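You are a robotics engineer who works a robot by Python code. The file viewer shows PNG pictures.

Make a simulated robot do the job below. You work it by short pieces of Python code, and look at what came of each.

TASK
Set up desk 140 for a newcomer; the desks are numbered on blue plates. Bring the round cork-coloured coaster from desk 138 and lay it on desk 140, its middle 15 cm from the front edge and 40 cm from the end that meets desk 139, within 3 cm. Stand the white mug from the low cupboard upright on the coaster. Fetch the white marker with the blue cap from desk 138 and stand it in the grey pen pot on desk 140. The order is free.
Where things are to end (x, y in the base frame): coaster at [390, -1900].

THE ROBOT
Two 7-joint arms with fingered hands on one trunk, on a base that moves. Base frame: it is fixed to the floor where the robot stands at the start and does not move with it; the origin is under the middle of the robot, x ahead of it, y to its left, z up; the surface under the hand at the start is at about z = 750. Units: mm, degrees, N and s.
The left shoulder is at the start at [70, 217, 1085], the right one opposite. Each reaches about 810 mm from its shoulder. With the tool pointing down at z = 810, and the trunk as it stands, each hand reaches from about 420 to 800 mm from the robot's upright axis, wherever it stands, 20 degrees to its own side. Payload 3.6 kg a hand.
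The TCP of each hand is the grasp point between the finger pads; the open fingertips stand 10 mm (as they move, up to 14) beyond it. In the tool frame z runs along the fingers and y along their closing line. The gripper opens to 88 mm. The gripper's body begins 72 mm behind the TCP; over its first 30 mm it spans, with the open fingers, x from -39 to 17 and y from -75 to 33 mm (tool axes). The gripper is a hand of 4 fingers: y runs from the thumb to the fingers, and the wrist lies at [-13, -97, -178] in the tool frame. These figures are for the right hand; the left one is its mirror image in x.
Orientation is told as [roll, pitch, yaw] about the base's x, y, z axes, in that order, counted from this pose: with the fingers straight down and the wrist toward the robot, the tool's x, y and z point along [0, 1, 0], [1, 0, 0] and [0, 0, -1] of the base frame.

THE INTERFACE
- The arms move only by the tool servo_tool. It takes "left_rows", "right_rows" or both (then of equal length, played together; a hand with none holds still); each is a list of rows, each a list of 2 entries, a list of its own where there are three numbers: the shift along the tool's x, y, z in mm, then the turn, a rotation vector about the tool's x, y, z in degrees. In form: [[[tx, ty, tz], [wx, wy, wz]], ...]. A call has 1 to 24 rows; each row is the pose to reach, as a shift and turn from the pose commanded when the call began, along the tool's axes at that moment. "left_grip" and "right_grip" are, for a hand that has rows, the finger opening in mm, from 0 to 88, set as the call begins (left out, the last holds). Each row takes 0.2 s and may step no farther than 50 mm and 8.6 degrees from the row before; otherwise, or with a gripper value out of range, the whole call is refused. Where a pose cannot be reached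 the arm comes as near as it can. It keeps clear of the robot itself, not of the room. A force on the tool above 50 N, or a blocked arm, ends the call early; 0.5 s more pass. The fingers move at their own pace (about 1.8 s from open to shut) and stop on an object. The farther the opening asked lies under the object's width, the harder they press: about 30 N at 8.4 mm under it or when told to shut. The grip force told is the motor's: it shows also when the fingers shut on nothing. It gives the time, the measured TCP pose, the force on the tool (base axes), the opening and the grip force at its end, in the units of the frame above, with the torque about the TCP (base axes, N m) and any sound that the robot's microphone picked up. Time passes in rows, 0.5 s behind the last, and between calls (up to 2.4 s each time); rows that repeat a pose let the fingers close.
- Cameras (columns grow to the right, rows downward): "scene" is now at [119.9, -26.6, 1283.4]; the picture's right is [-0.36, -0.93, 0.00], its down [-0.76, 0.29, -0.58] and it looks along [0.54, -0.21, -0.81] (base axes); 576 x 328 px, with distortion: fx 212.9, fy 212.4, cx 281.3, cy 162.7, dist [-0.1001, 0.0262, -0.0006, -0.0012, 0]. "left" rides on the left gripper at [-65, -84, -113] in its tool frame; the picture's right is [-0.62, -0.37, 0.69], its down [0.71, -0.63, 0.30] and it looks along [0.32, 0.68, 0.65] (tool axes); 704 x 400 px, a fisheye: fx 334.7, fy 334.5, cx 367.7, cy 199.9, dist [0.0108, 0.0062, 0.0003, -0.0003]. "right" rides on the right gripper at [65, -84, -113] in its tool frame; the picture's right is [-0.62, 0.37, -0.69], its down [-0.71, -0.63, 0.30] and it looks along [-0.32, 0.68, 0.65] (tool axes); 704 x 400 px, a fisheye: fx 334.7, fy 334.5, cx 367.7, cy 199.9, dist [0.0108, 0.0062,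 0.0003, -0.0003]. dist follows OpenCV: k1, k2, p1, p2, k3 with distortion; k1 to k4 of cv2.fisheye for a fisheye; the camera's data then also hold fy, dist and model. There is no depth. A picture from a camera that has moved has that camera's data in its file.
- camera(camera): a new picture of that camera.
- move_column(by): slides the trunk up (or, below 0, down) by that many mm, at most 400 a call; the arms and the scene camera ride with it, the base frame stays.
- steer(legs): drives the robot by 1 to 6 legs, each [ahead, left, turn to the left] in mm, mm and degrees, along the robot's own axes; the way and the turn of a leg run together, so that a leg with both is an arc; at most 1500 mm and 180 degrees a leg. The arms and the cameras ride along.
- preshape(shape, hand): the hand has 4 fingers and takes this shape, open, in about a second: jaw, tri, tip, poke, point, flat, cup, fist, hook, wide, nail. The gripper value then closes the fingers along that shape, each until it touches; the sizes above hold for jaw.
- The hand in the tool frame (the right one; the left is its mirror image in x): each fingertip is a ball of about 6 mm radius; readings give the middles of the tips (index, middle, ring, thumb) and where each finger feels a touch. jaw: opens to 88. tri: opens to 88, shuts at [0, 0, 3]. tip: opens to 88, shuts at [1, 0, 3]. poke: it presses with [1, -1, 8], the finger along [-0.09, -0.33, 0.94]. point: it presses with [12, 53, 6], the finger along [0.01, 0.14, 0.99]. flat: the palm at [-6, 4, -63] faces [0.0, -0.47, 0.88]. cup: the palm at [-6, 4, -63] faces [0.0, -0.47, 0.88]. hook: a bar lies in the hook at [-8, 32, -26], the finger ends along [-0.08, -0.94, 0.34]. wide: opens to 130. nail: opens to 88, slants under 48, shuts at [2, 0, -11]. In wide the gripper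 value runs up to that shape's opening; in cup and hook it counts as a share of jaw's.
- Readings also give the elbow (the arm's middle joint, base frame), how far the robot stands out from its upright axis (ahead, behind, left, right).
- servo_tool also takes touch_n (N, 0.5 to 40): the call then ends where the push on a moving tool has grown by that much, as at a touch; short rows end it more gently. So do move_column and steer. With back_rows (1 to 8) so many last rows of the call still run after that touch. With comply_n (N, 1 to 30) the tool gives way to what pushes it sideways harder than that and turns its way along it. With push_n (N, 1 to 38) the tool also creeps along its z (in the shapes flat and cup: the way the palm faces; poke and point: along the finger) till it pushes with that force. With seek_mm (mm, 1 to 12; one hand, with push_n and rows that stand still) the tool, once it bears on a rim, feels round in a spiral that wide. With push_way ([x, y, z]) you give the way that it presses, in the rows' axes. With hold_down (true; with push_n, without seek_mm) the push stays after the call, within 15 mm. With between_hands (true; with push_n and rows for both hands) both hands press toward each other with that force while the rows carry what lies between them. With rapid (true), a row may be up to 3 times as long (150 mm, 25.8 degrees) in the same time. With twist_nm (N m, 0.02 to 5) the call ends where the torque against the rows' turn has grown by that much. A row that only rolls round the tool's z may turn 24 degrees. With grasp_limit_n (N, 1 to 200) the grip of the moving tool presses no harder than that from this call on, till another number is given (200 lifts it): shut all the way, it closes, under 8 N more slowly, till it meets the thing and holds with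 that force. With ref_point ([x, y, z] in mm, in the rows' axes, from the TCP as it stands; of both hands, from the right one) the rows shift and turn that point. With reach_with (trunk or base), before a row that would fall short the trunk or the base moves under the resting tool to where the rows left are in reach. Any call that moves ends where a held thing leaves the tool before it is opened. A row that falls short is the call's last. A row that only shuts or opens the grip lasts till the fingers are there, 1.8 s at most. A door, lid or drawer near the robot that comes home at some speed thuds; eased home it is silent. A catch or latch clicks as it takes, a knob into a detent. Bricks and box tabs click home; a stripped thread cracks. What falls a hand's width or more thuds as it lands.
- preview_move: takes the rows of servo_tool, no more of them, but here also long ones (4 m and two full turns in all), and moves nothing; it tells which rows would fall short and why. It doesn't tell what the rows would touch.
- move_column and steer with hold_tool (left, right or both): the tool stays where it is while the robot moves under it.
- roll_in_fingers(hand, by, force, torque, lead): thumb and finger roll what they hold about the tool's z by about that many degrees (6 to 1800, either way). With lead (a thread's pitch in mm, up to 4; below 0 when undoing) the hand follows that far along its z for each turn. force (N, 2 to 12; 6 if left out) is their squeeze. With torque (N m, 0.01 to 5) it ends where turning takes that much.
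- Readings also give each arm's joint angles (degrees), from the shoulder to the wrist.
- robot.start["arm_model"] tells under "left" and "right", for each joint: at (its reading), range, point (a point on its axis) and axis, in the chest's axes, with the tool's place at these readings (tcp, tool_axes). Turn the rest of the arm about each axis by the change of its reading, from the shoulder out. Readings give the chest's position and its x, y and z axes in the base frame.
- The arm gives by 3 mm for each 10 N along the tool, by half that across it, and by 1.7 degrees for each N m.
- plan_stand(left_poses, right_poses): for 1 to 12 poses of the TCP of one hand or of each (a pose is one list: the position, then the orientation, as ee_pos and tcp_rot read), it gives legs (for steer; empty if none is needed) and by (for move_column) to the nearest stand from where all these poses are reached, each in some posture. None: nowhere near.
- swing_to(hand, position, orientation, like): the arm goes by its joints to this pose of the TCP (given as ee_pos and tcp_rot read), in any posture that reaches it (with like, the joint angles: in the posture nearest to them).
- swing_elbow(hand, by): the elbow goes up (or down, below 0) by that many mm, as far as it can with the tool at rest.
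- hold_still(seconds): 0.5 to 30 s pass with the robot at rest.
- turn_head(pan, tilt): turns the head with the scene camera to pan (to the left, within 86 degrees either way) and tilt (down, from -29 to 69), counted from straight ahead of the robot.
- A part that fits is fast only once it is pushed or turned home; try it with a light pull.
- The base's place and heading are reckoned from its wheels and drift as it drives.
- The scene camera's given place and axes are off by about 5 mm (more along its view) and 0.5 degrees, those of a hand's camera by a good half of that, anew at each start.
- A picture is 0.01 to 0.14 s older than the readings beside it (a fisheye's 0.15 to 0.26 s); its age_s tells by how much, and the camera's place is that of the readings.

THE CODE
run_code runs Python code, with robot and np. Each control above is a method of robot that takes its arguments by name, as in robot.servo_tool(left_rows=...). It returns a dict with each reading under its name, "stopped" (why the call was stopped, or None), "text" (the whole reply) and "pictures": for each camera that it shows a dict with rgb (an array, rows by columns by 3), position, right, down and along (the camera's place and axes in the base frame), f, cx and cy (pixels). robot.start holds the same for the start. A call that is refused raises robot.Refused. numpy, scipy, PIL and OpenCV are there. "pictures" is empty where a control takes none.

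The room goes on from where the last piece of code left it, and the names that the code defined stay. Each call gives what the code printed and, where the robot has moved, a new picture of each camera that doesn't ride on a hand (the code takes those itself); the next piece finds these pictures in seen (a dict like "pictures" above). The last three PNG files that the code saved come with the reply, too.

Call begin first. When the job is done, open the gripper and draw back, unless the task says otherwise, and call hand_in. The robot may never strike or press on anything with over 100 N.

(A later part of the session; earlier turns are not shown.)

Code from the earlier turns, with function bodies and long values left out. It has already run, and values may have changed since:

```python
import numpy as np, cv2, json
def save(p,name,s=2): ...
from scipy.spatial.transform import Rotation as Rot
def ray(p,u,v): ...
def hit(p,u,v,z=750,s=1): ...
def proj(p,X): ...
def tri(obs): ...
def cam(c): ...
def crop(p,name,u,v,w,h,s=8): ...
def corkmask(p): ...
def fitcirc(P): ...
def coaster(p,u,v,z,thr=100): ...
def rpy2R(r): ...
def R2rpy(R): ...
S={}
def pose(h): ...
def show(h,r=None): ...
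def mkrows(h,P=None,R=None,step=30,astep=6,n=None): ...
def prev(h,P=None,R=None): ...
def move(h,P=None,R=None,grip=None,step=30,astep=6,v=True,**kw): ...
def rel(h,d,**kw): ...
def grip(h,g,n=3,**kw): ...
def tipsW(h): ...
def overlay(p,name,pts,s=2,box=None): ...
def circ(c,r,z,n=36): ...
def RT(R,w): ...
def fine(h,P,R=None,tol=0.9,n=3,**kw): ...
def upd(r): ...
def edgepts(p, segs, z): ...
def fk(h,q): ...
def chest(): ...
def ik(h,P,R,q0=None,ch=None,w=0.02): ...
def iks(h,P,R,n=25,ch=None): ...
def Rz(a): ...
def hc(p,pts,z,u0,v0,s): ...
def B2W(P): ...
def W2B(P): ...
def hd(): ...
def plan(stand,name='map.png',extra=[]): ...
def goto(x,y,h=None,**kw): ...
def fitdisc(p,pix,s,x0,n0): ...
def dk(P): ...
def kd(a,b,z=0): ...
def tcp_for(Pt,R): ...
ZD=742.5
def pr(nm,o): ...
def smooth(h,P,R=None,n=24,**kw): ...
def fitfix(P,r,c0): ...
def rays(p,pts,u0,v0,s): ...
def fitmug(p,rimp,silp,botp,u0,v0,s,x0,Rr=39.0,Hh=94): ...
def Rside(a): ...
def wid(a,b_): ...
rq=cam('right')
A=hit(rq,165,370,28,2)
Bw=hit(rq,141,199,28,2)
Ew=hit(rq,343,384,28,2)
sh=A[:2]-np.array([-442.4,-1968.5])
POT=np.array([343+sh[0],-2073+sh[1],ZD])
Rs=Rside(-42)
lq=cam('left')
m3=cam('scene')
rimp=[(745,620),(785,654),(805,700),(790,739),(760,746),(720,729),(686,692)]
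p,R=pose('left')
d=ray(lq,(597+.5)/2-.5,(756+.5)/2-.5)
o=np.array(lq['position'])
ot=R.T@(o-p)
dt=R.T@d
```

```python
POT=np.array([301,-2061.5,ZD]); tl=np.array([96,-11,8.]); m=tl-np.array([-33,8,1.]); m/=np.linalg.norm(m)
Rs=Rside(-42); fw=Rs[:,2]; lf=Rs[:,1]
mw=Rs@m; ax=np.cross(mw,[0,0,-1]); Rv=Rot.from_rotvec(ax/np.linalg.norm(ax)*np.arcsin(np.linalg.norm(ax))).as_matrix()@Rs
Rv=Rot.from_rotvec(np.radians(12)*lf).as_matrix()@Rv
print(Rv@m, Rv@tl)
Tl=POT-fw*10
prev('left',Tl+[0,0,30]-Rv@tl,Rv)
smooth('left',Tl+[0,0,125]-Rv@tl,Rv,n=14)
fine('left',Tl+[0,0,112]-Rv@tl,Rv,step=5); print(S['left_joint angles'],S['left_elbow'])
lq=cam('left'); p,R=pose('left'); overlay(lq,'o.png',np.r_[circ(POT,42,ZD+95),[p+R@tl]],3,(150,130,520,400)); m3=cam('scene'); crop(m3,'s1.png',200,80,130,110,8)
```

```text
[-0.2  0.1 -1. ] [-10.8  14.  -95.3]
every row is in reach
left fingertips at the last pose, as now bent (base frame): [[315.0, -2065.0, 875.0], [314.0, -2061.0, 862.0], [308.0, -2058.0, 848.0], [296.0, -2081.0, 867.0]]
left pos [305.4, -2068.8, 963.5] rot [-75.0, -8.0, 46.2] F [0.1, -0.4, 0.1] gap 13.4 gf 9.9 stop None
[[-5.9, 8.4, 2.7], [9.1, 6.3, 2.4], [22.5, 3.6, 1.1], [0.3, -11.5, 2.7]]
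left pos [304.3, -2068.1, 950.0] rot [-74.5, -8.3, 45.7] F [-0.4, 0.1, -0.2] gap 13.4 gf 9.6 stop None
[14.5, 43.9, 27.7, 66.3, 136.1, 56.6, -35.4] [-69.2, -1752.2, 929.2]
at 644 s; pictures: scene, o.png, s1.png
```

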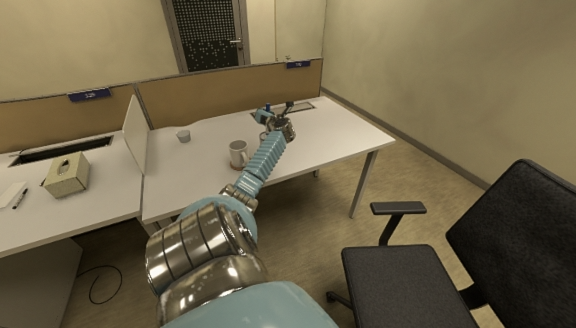

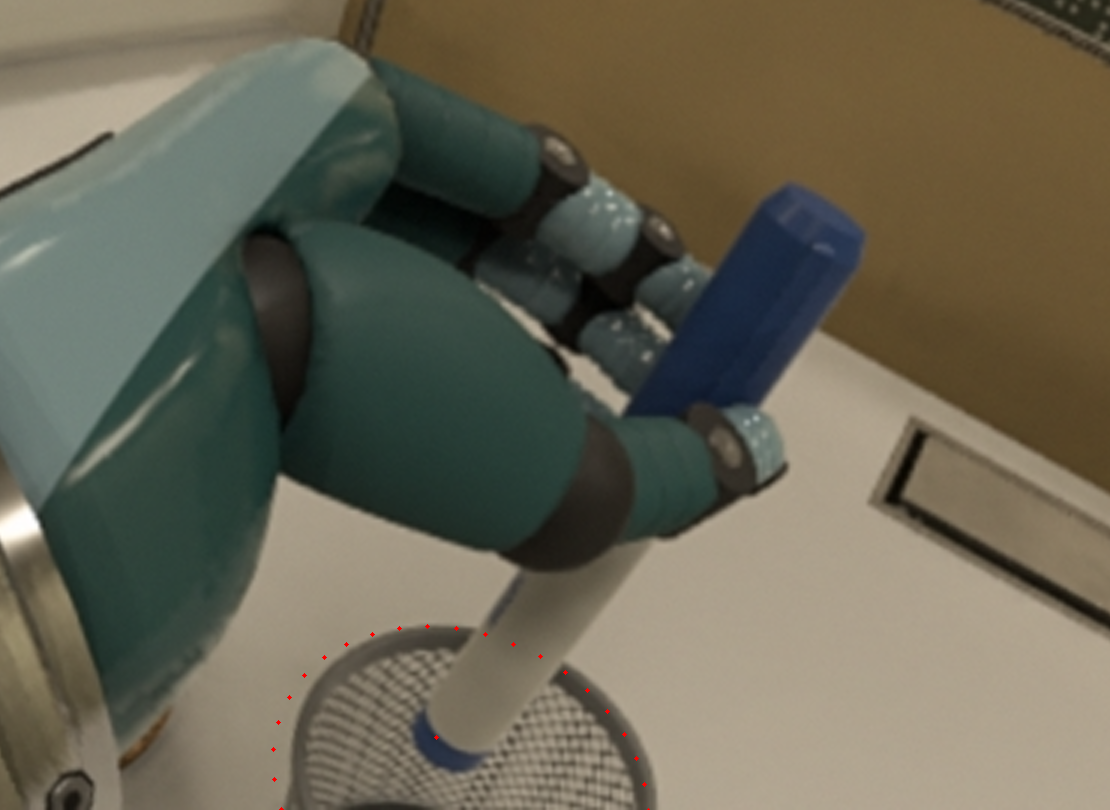

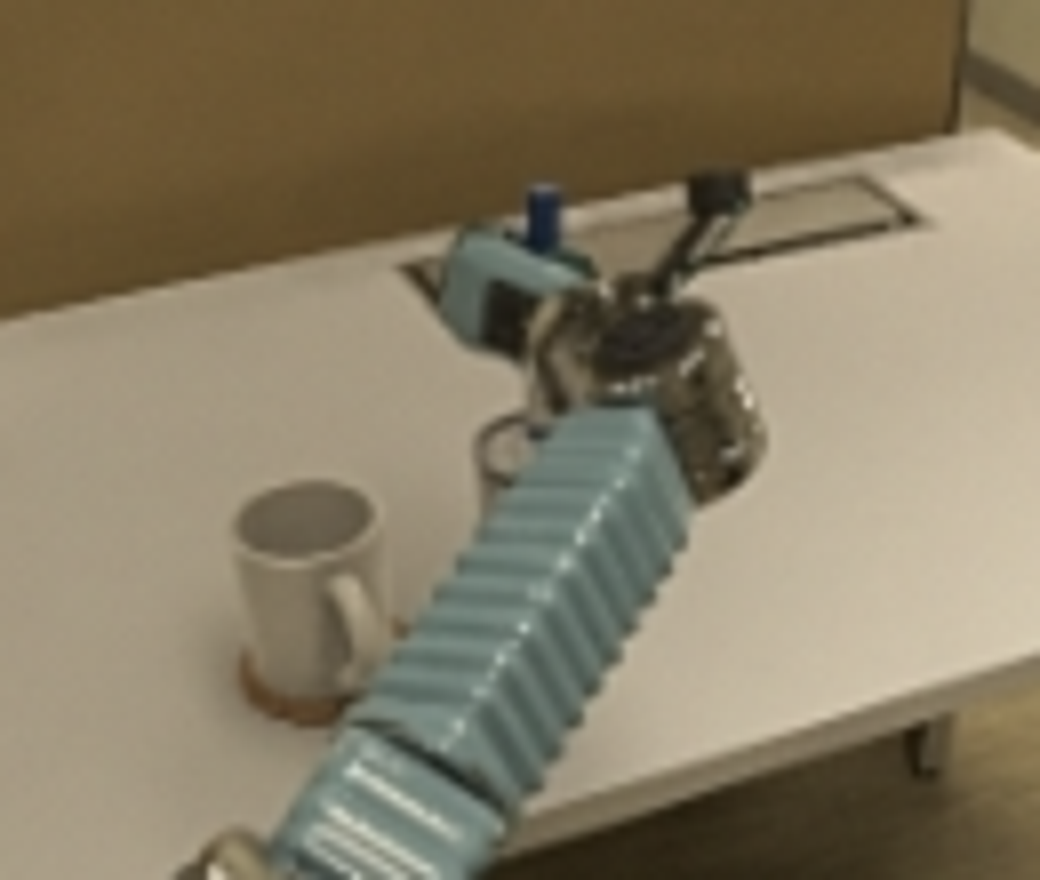

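```python
rel('left',fw*3+[0,0,-42],step=3,touch_n=2.5)
lq=cam('left'); p,R=pose('left'); overlay(lq,'o0.png',np.r_[circ(POT,42,ZD+95),[p+R@tl]],3,(150,130,520,400))
if not S['stopped']:
    move('left',[p[0],p[1],ZD+134],step=2,touch_n=2.5); print(S.get('left_touch'))
    lq=cam('left'); p,R=pose('left'); overlay(lq,'o.png',np.r_[circ(POT,42,ZD+95),[p+R@tl]],3,(150,130,520,400)); print('tail',p+R@tl-POT,tipsW('left')-POT)
m3=cam('scene'); crop(m3,'s1.png',200,80,130,110,8)
```

```text
left pos [306.9, -2070.2, 906.9] rot [-74.5, -8.3, 45.7] F [-0.4, -0.3, 0.0] gap 13.4 gf 10.5 stop None
left pos [307.3, -2070.3, 876.2] rot [-74.5, -8.3, 45.7] F [0.6, -0.5, 0.9] gap 12.9 gf 9.8 stop None
[[-5.5, 8.0, 2.9], [8.9, 5.7, 3.4], [22.2, 3.9, 0.8], [-0.2, -10.7, 2.8]]
tail [-4.6  5.7 38.5] [[ 17.   -4.1 138.4]
 [ 14.7  -0.  125.5]
 [  9.    2.5 112.5]
 [ -2.6 -20.  130.5]]
at 651 s; pictures: scene, o0.png, o.png, s1.png
```

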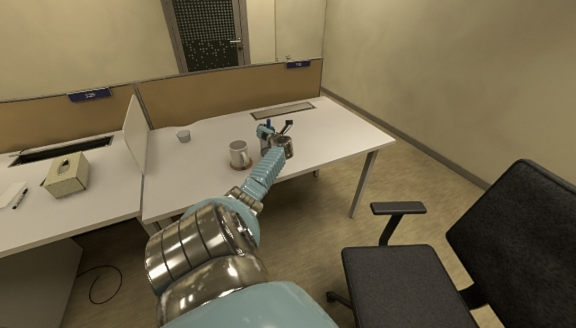

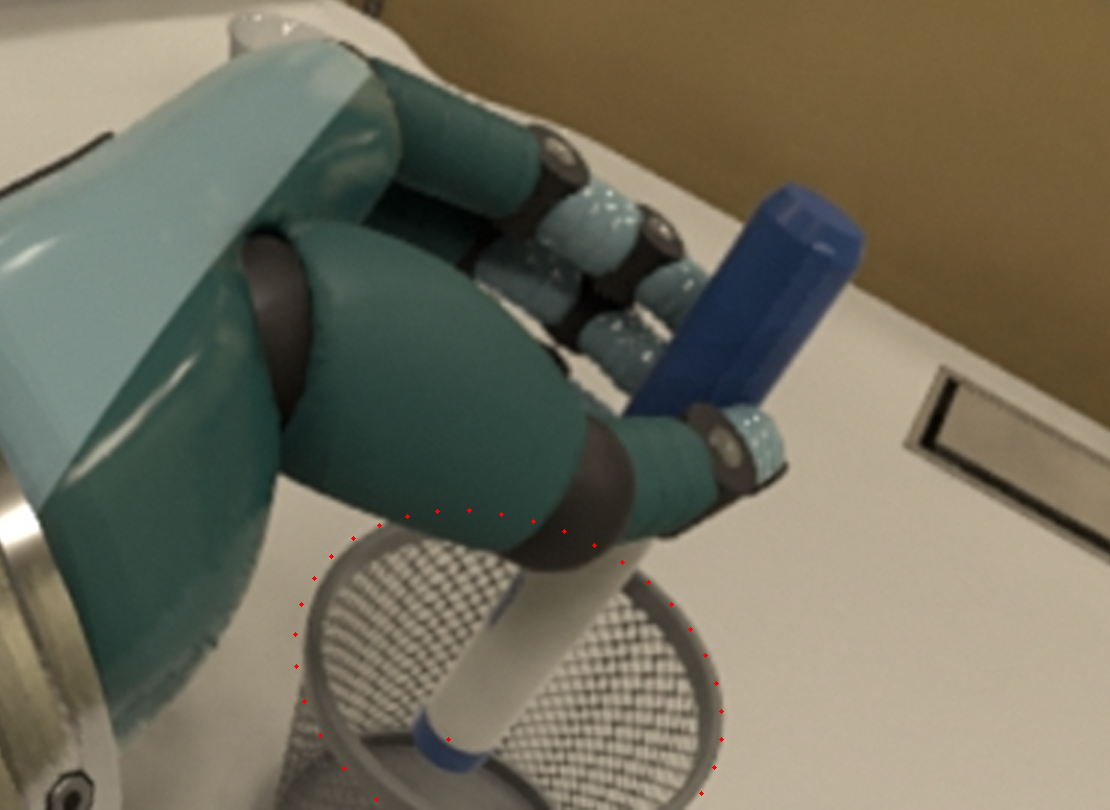

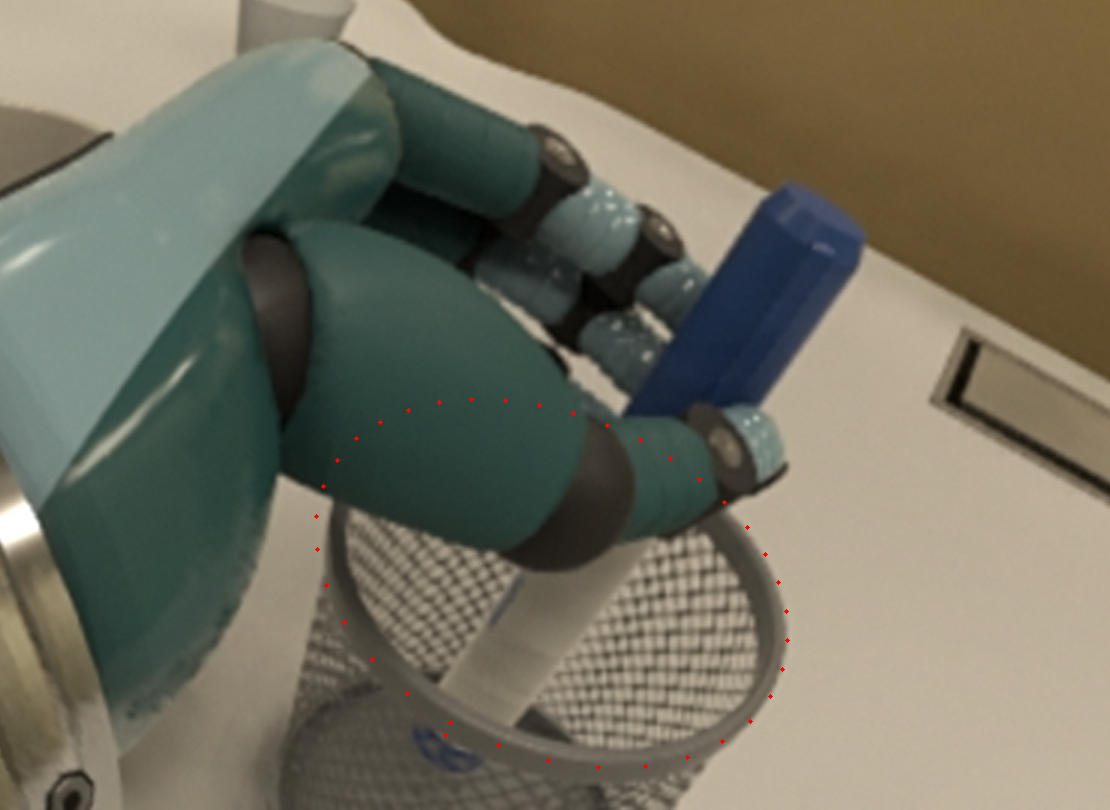

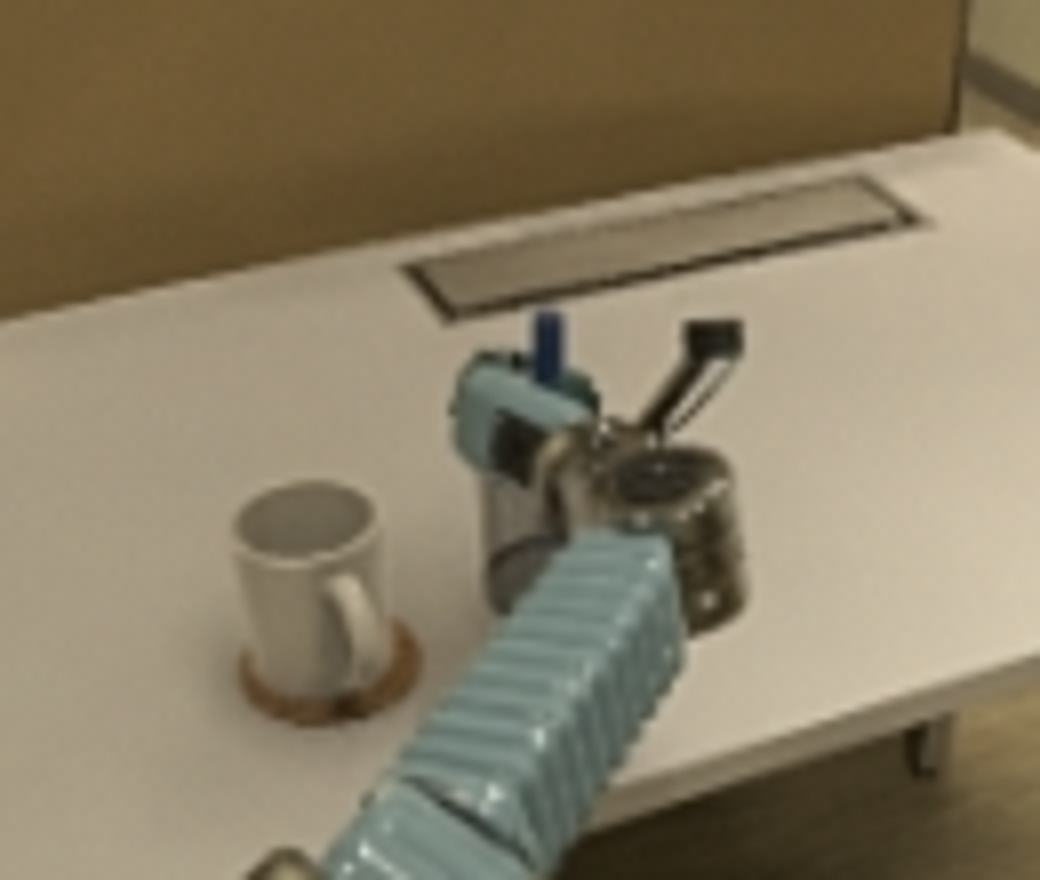

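```python
rel('left',[0,0,-7],step=1,touch_n=2); print(S.get('left_touch'))
r=grip('left',22,n=6); print(S.get('left_touch'),[l for l in r['text'].split('\n') if 'sound' in l or 'hear' in l])
lq=cam('left'); crop(lq,'l0.png',150,130,370,270,3)
r=grip('left',38,n=5); print(S.get('left_touch'),[l for l in r['text'].split('\n') if 'sound' in l or 'hear' in l])
lq=cam('left'); crop(lq,'l1.png',150,130,370,270,3)
```

```text
left pos [307.2, -2071.2, 869.6] rot [-74.5, -8.3, 45.7] F [-0.4, 0.4, -0.5] gap 12.8 gf 10.1 stop None
[[-5.0, 8.2, 3.0], [8.7, 6.9, 2.9], [22.1, 3.2, 0.6], [0.7, -10.1, 2.2]]
left pos [307.3, -2071.3, 870.0] rot [-74.5, -8.3, 45.7] F [-0.5, -0.4, 0.1] gap 21.2 gf 0.1 stop None
[[-4.6, 15.9, 2.3], [8.7, 17.4, 3.4], [23.8, 17.6, 1.0], [-0.7, -17.7, 2.6]]
None []
left pos [307.3, -2071.3, 870.1] rot [-74.5, -8.3, 45.7] F [-0.4, -0.1, -0.9] gap 37.5 gf 0.0 stop None
[[-4.9, 24.7, 4.3], [10.1, 24.9, 3.5], [23.4, 25.8, 1.2], [0.2, -25.4, 2.0]]
None []
at 657 s; pictures: scene, l0.png, l1.png
```

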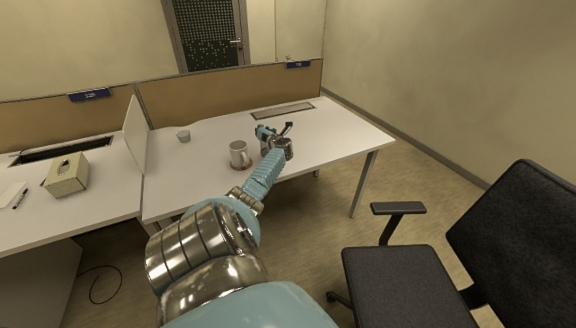

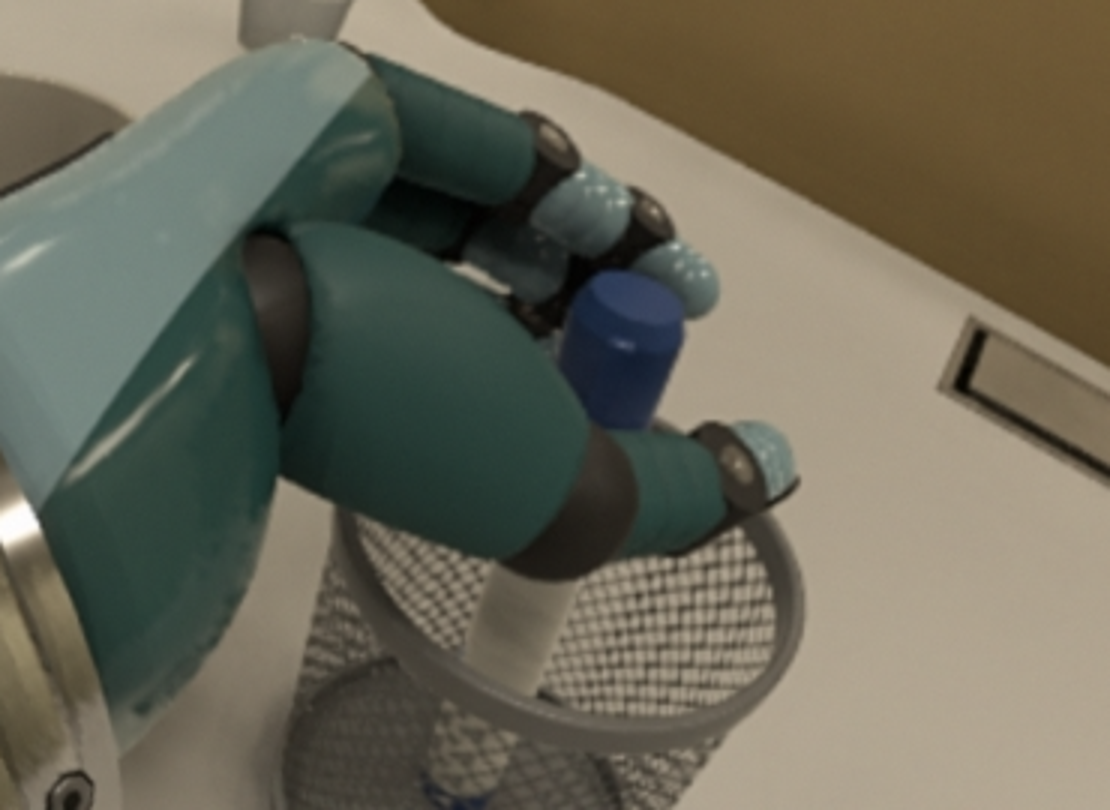

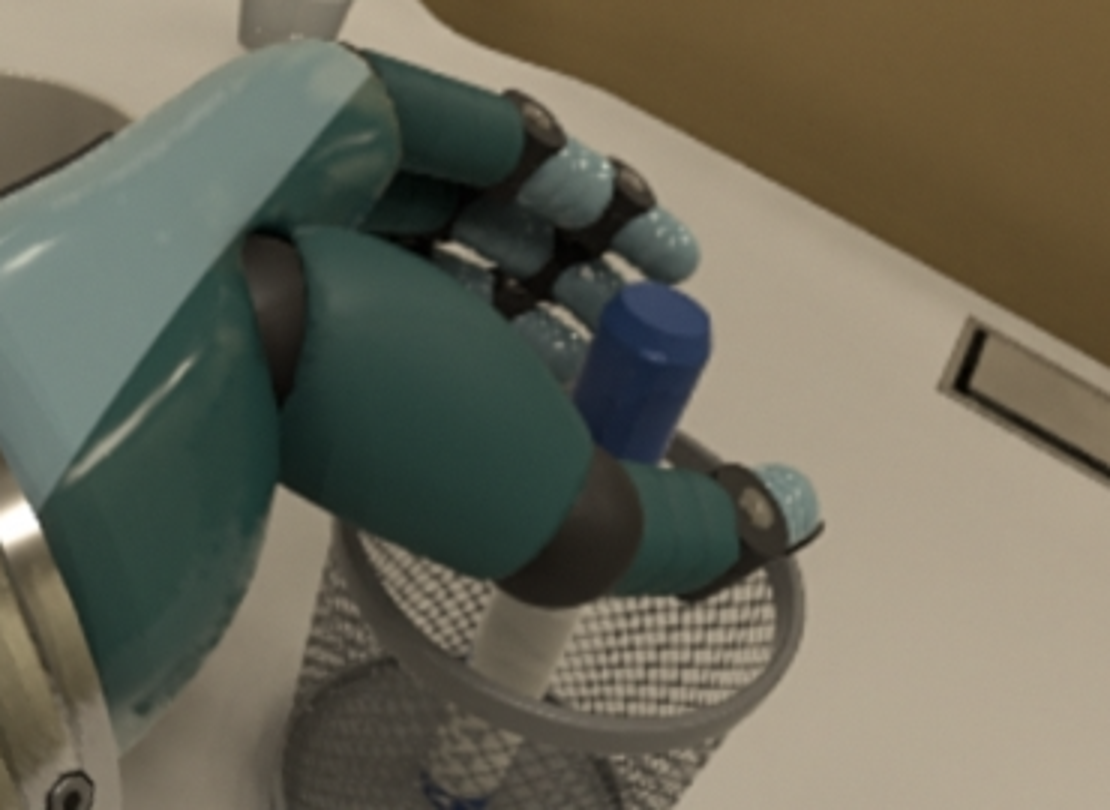

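```python
rel('left',[0,0,70],step=4,touch_n=2.5)
smooth('left',POT+[-140,50,235],Rside(-42),n=14,left_grip=70)
upd(robot.hold_still(seconds=5))
lq=cam('left'); save(lq,'l1.png')
smooth('left',B2W([560,330,960]),Rside(hd()-5),n=20)
upd(robot.hold_still(seconds=2))
m3=cam('scene'); crop(m3,'s1.png',200,100,110,90,10); lq2=cam('left'); save(lq2,'l2.png')
```

```text
left pos [307.2, -2070.7, 940.0] rot [-74.5, -8.3, 45.7] F [-0.5, -0.7, -0.2] gap 37.5 gf 0.0 stop None
left pos [160.3, -2009.2, 976.3] rot [-90.1, -0.2, 47.9] F [-0.4, -0.7, 0.0] gap 71.0 gf 0.1 stop None
None
left pos [-199.2, -2157.7, 961.1] rot [-90.1, 0.2, -10.3] F [0.2, -0.3, 0.4] gap 71.0 gf 0.2 stop None
None
at 676 s; pictures: scene, l1.png, s1.png, l2.png
```

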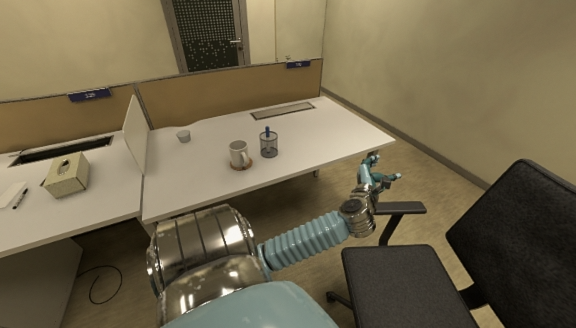

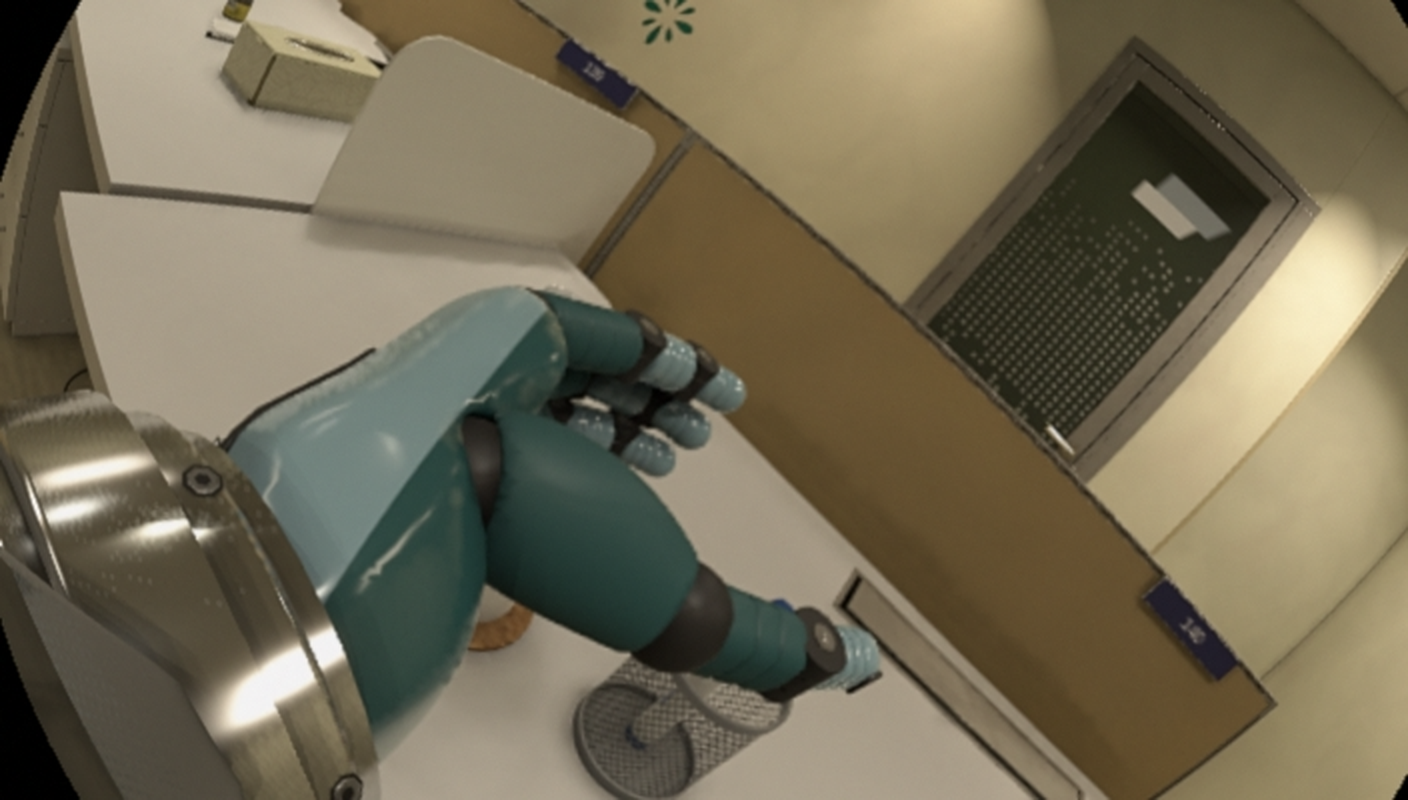

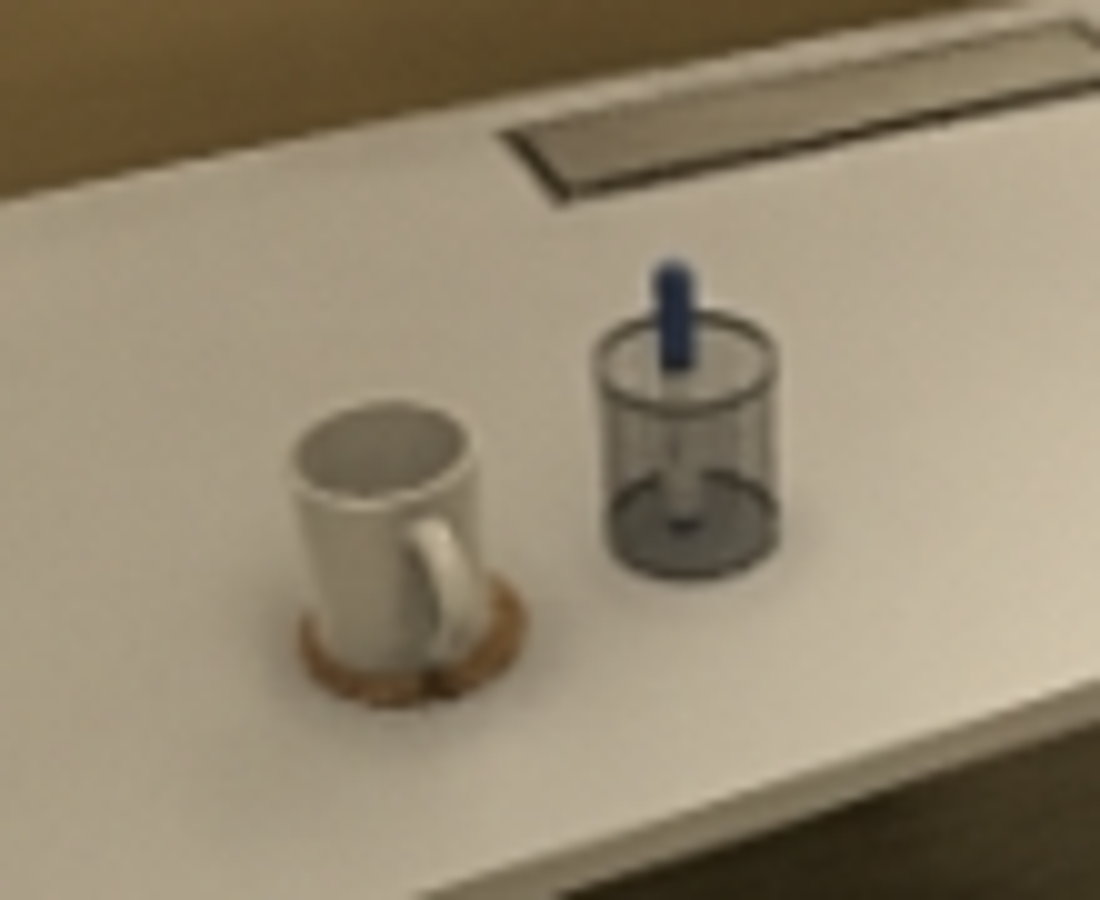

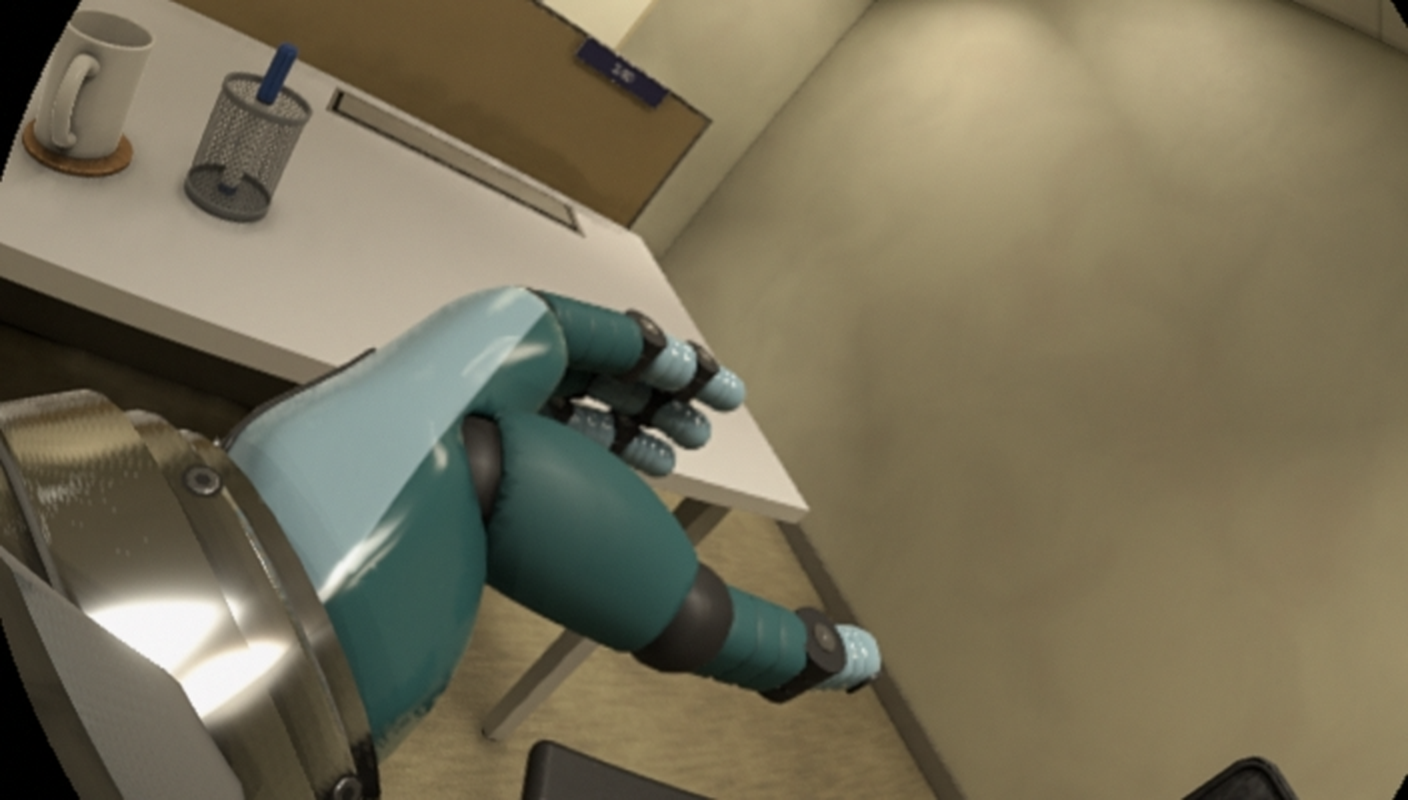

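```python
Kc=hit(m3,427,660,ZD,3); Kf=hit(m3,1186,420,ZD,3); e_=(Kf-Kc)/np.linalg.norm(Kf-Kc); n_=np.array([-e_[1],e_[0],0])
P=hc(m3,[(300,640),(330,688),(400,708),(480,690),(527,630),(505,580)],ZD+3,200,100,10); c,rad=fitcirc(P); d=np.r_[c,ZD]-Kc
print('coaster from front edge, from end:',d@n_,d@e_,rad)
upd(robot.servo_tool(left_rows=[[[0,0,0],[0,0,0]]]*4,right_rows=[[[0,0,0],[0,0,0]]]*4,left_grip=88,right_grip=88))
goto(-680,-1300)
r=upd(robot.steer(legs=[[0,0,55]])); print(S['robot x, y, heading'],S['stopped'])
upd(robot.turn_head(pan=5,tilt=42)); m4=cam('scene'); save(m4,'s1.png',3)
```

```text
coaster from front edge, from end: 154.3518386166872 405.8064997602901 51.3051755448804
[-678.1, -1304.3, -95.7] None [574.0, 327.0, 397.0, 538.0]
[-676.1, -1302.2, -41.0] None
at 695 s; pictures: scene, s1.png
```

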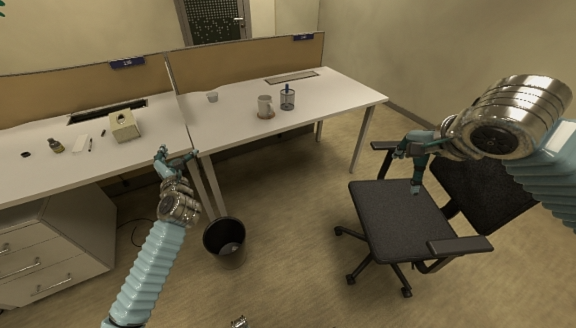

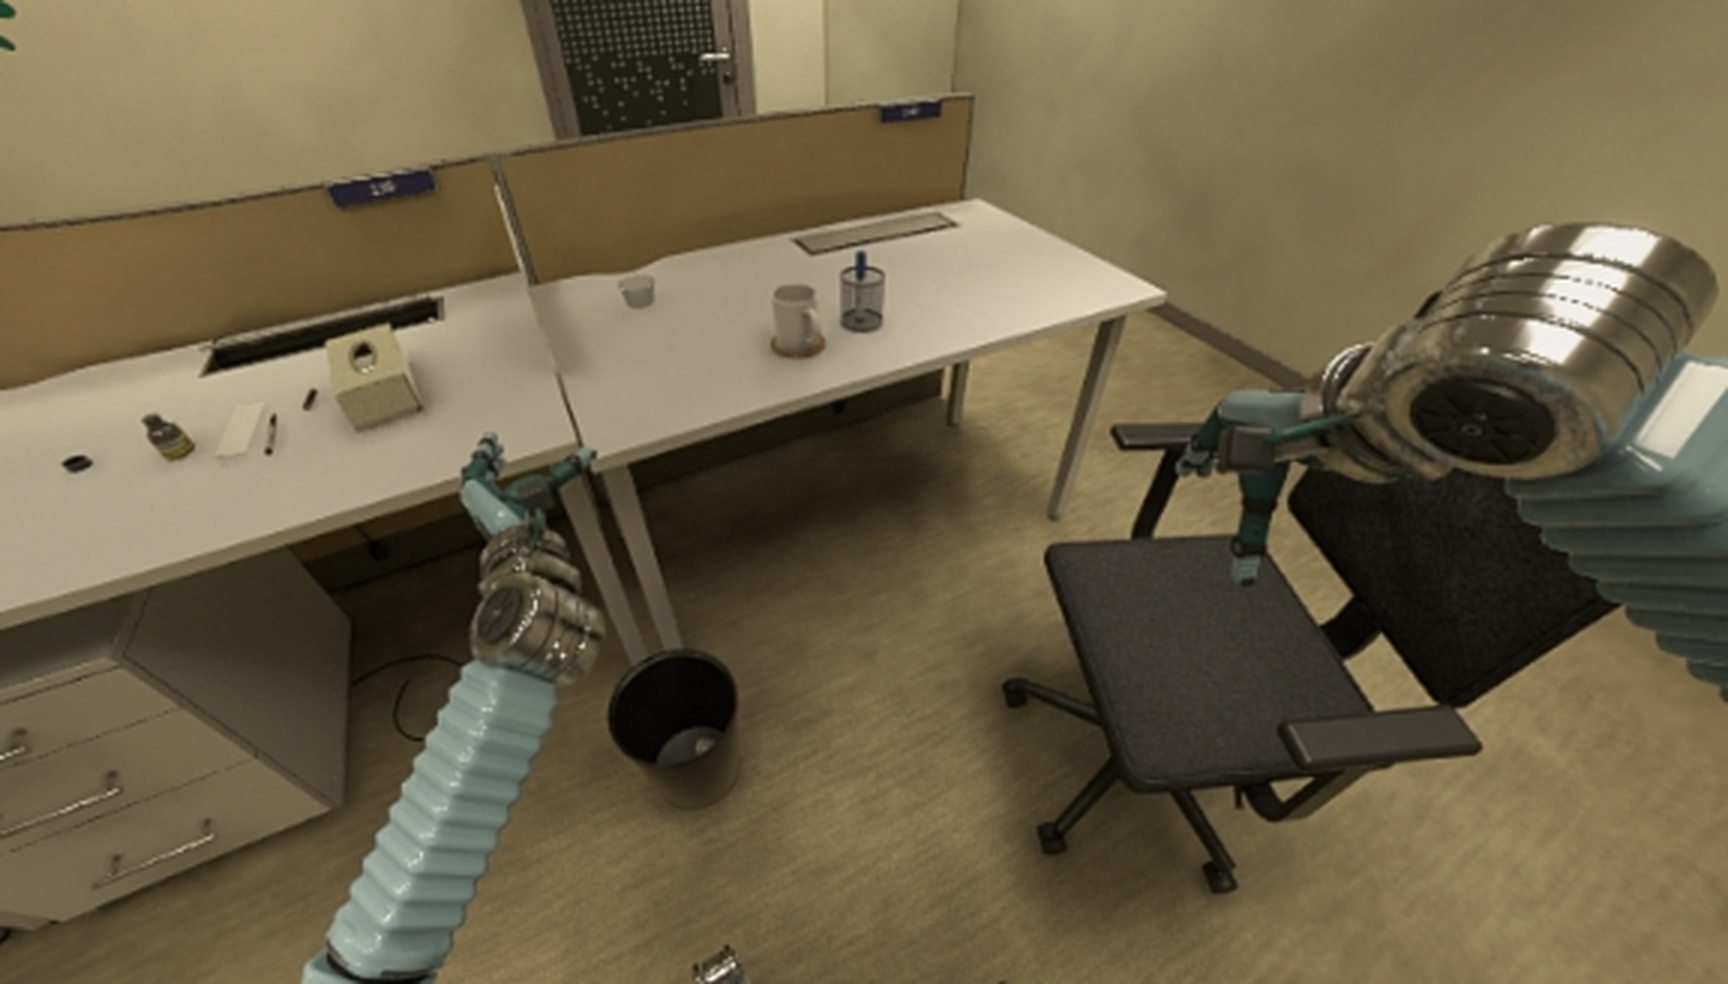

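Request:
hand_in()

```text
Handed in.
```

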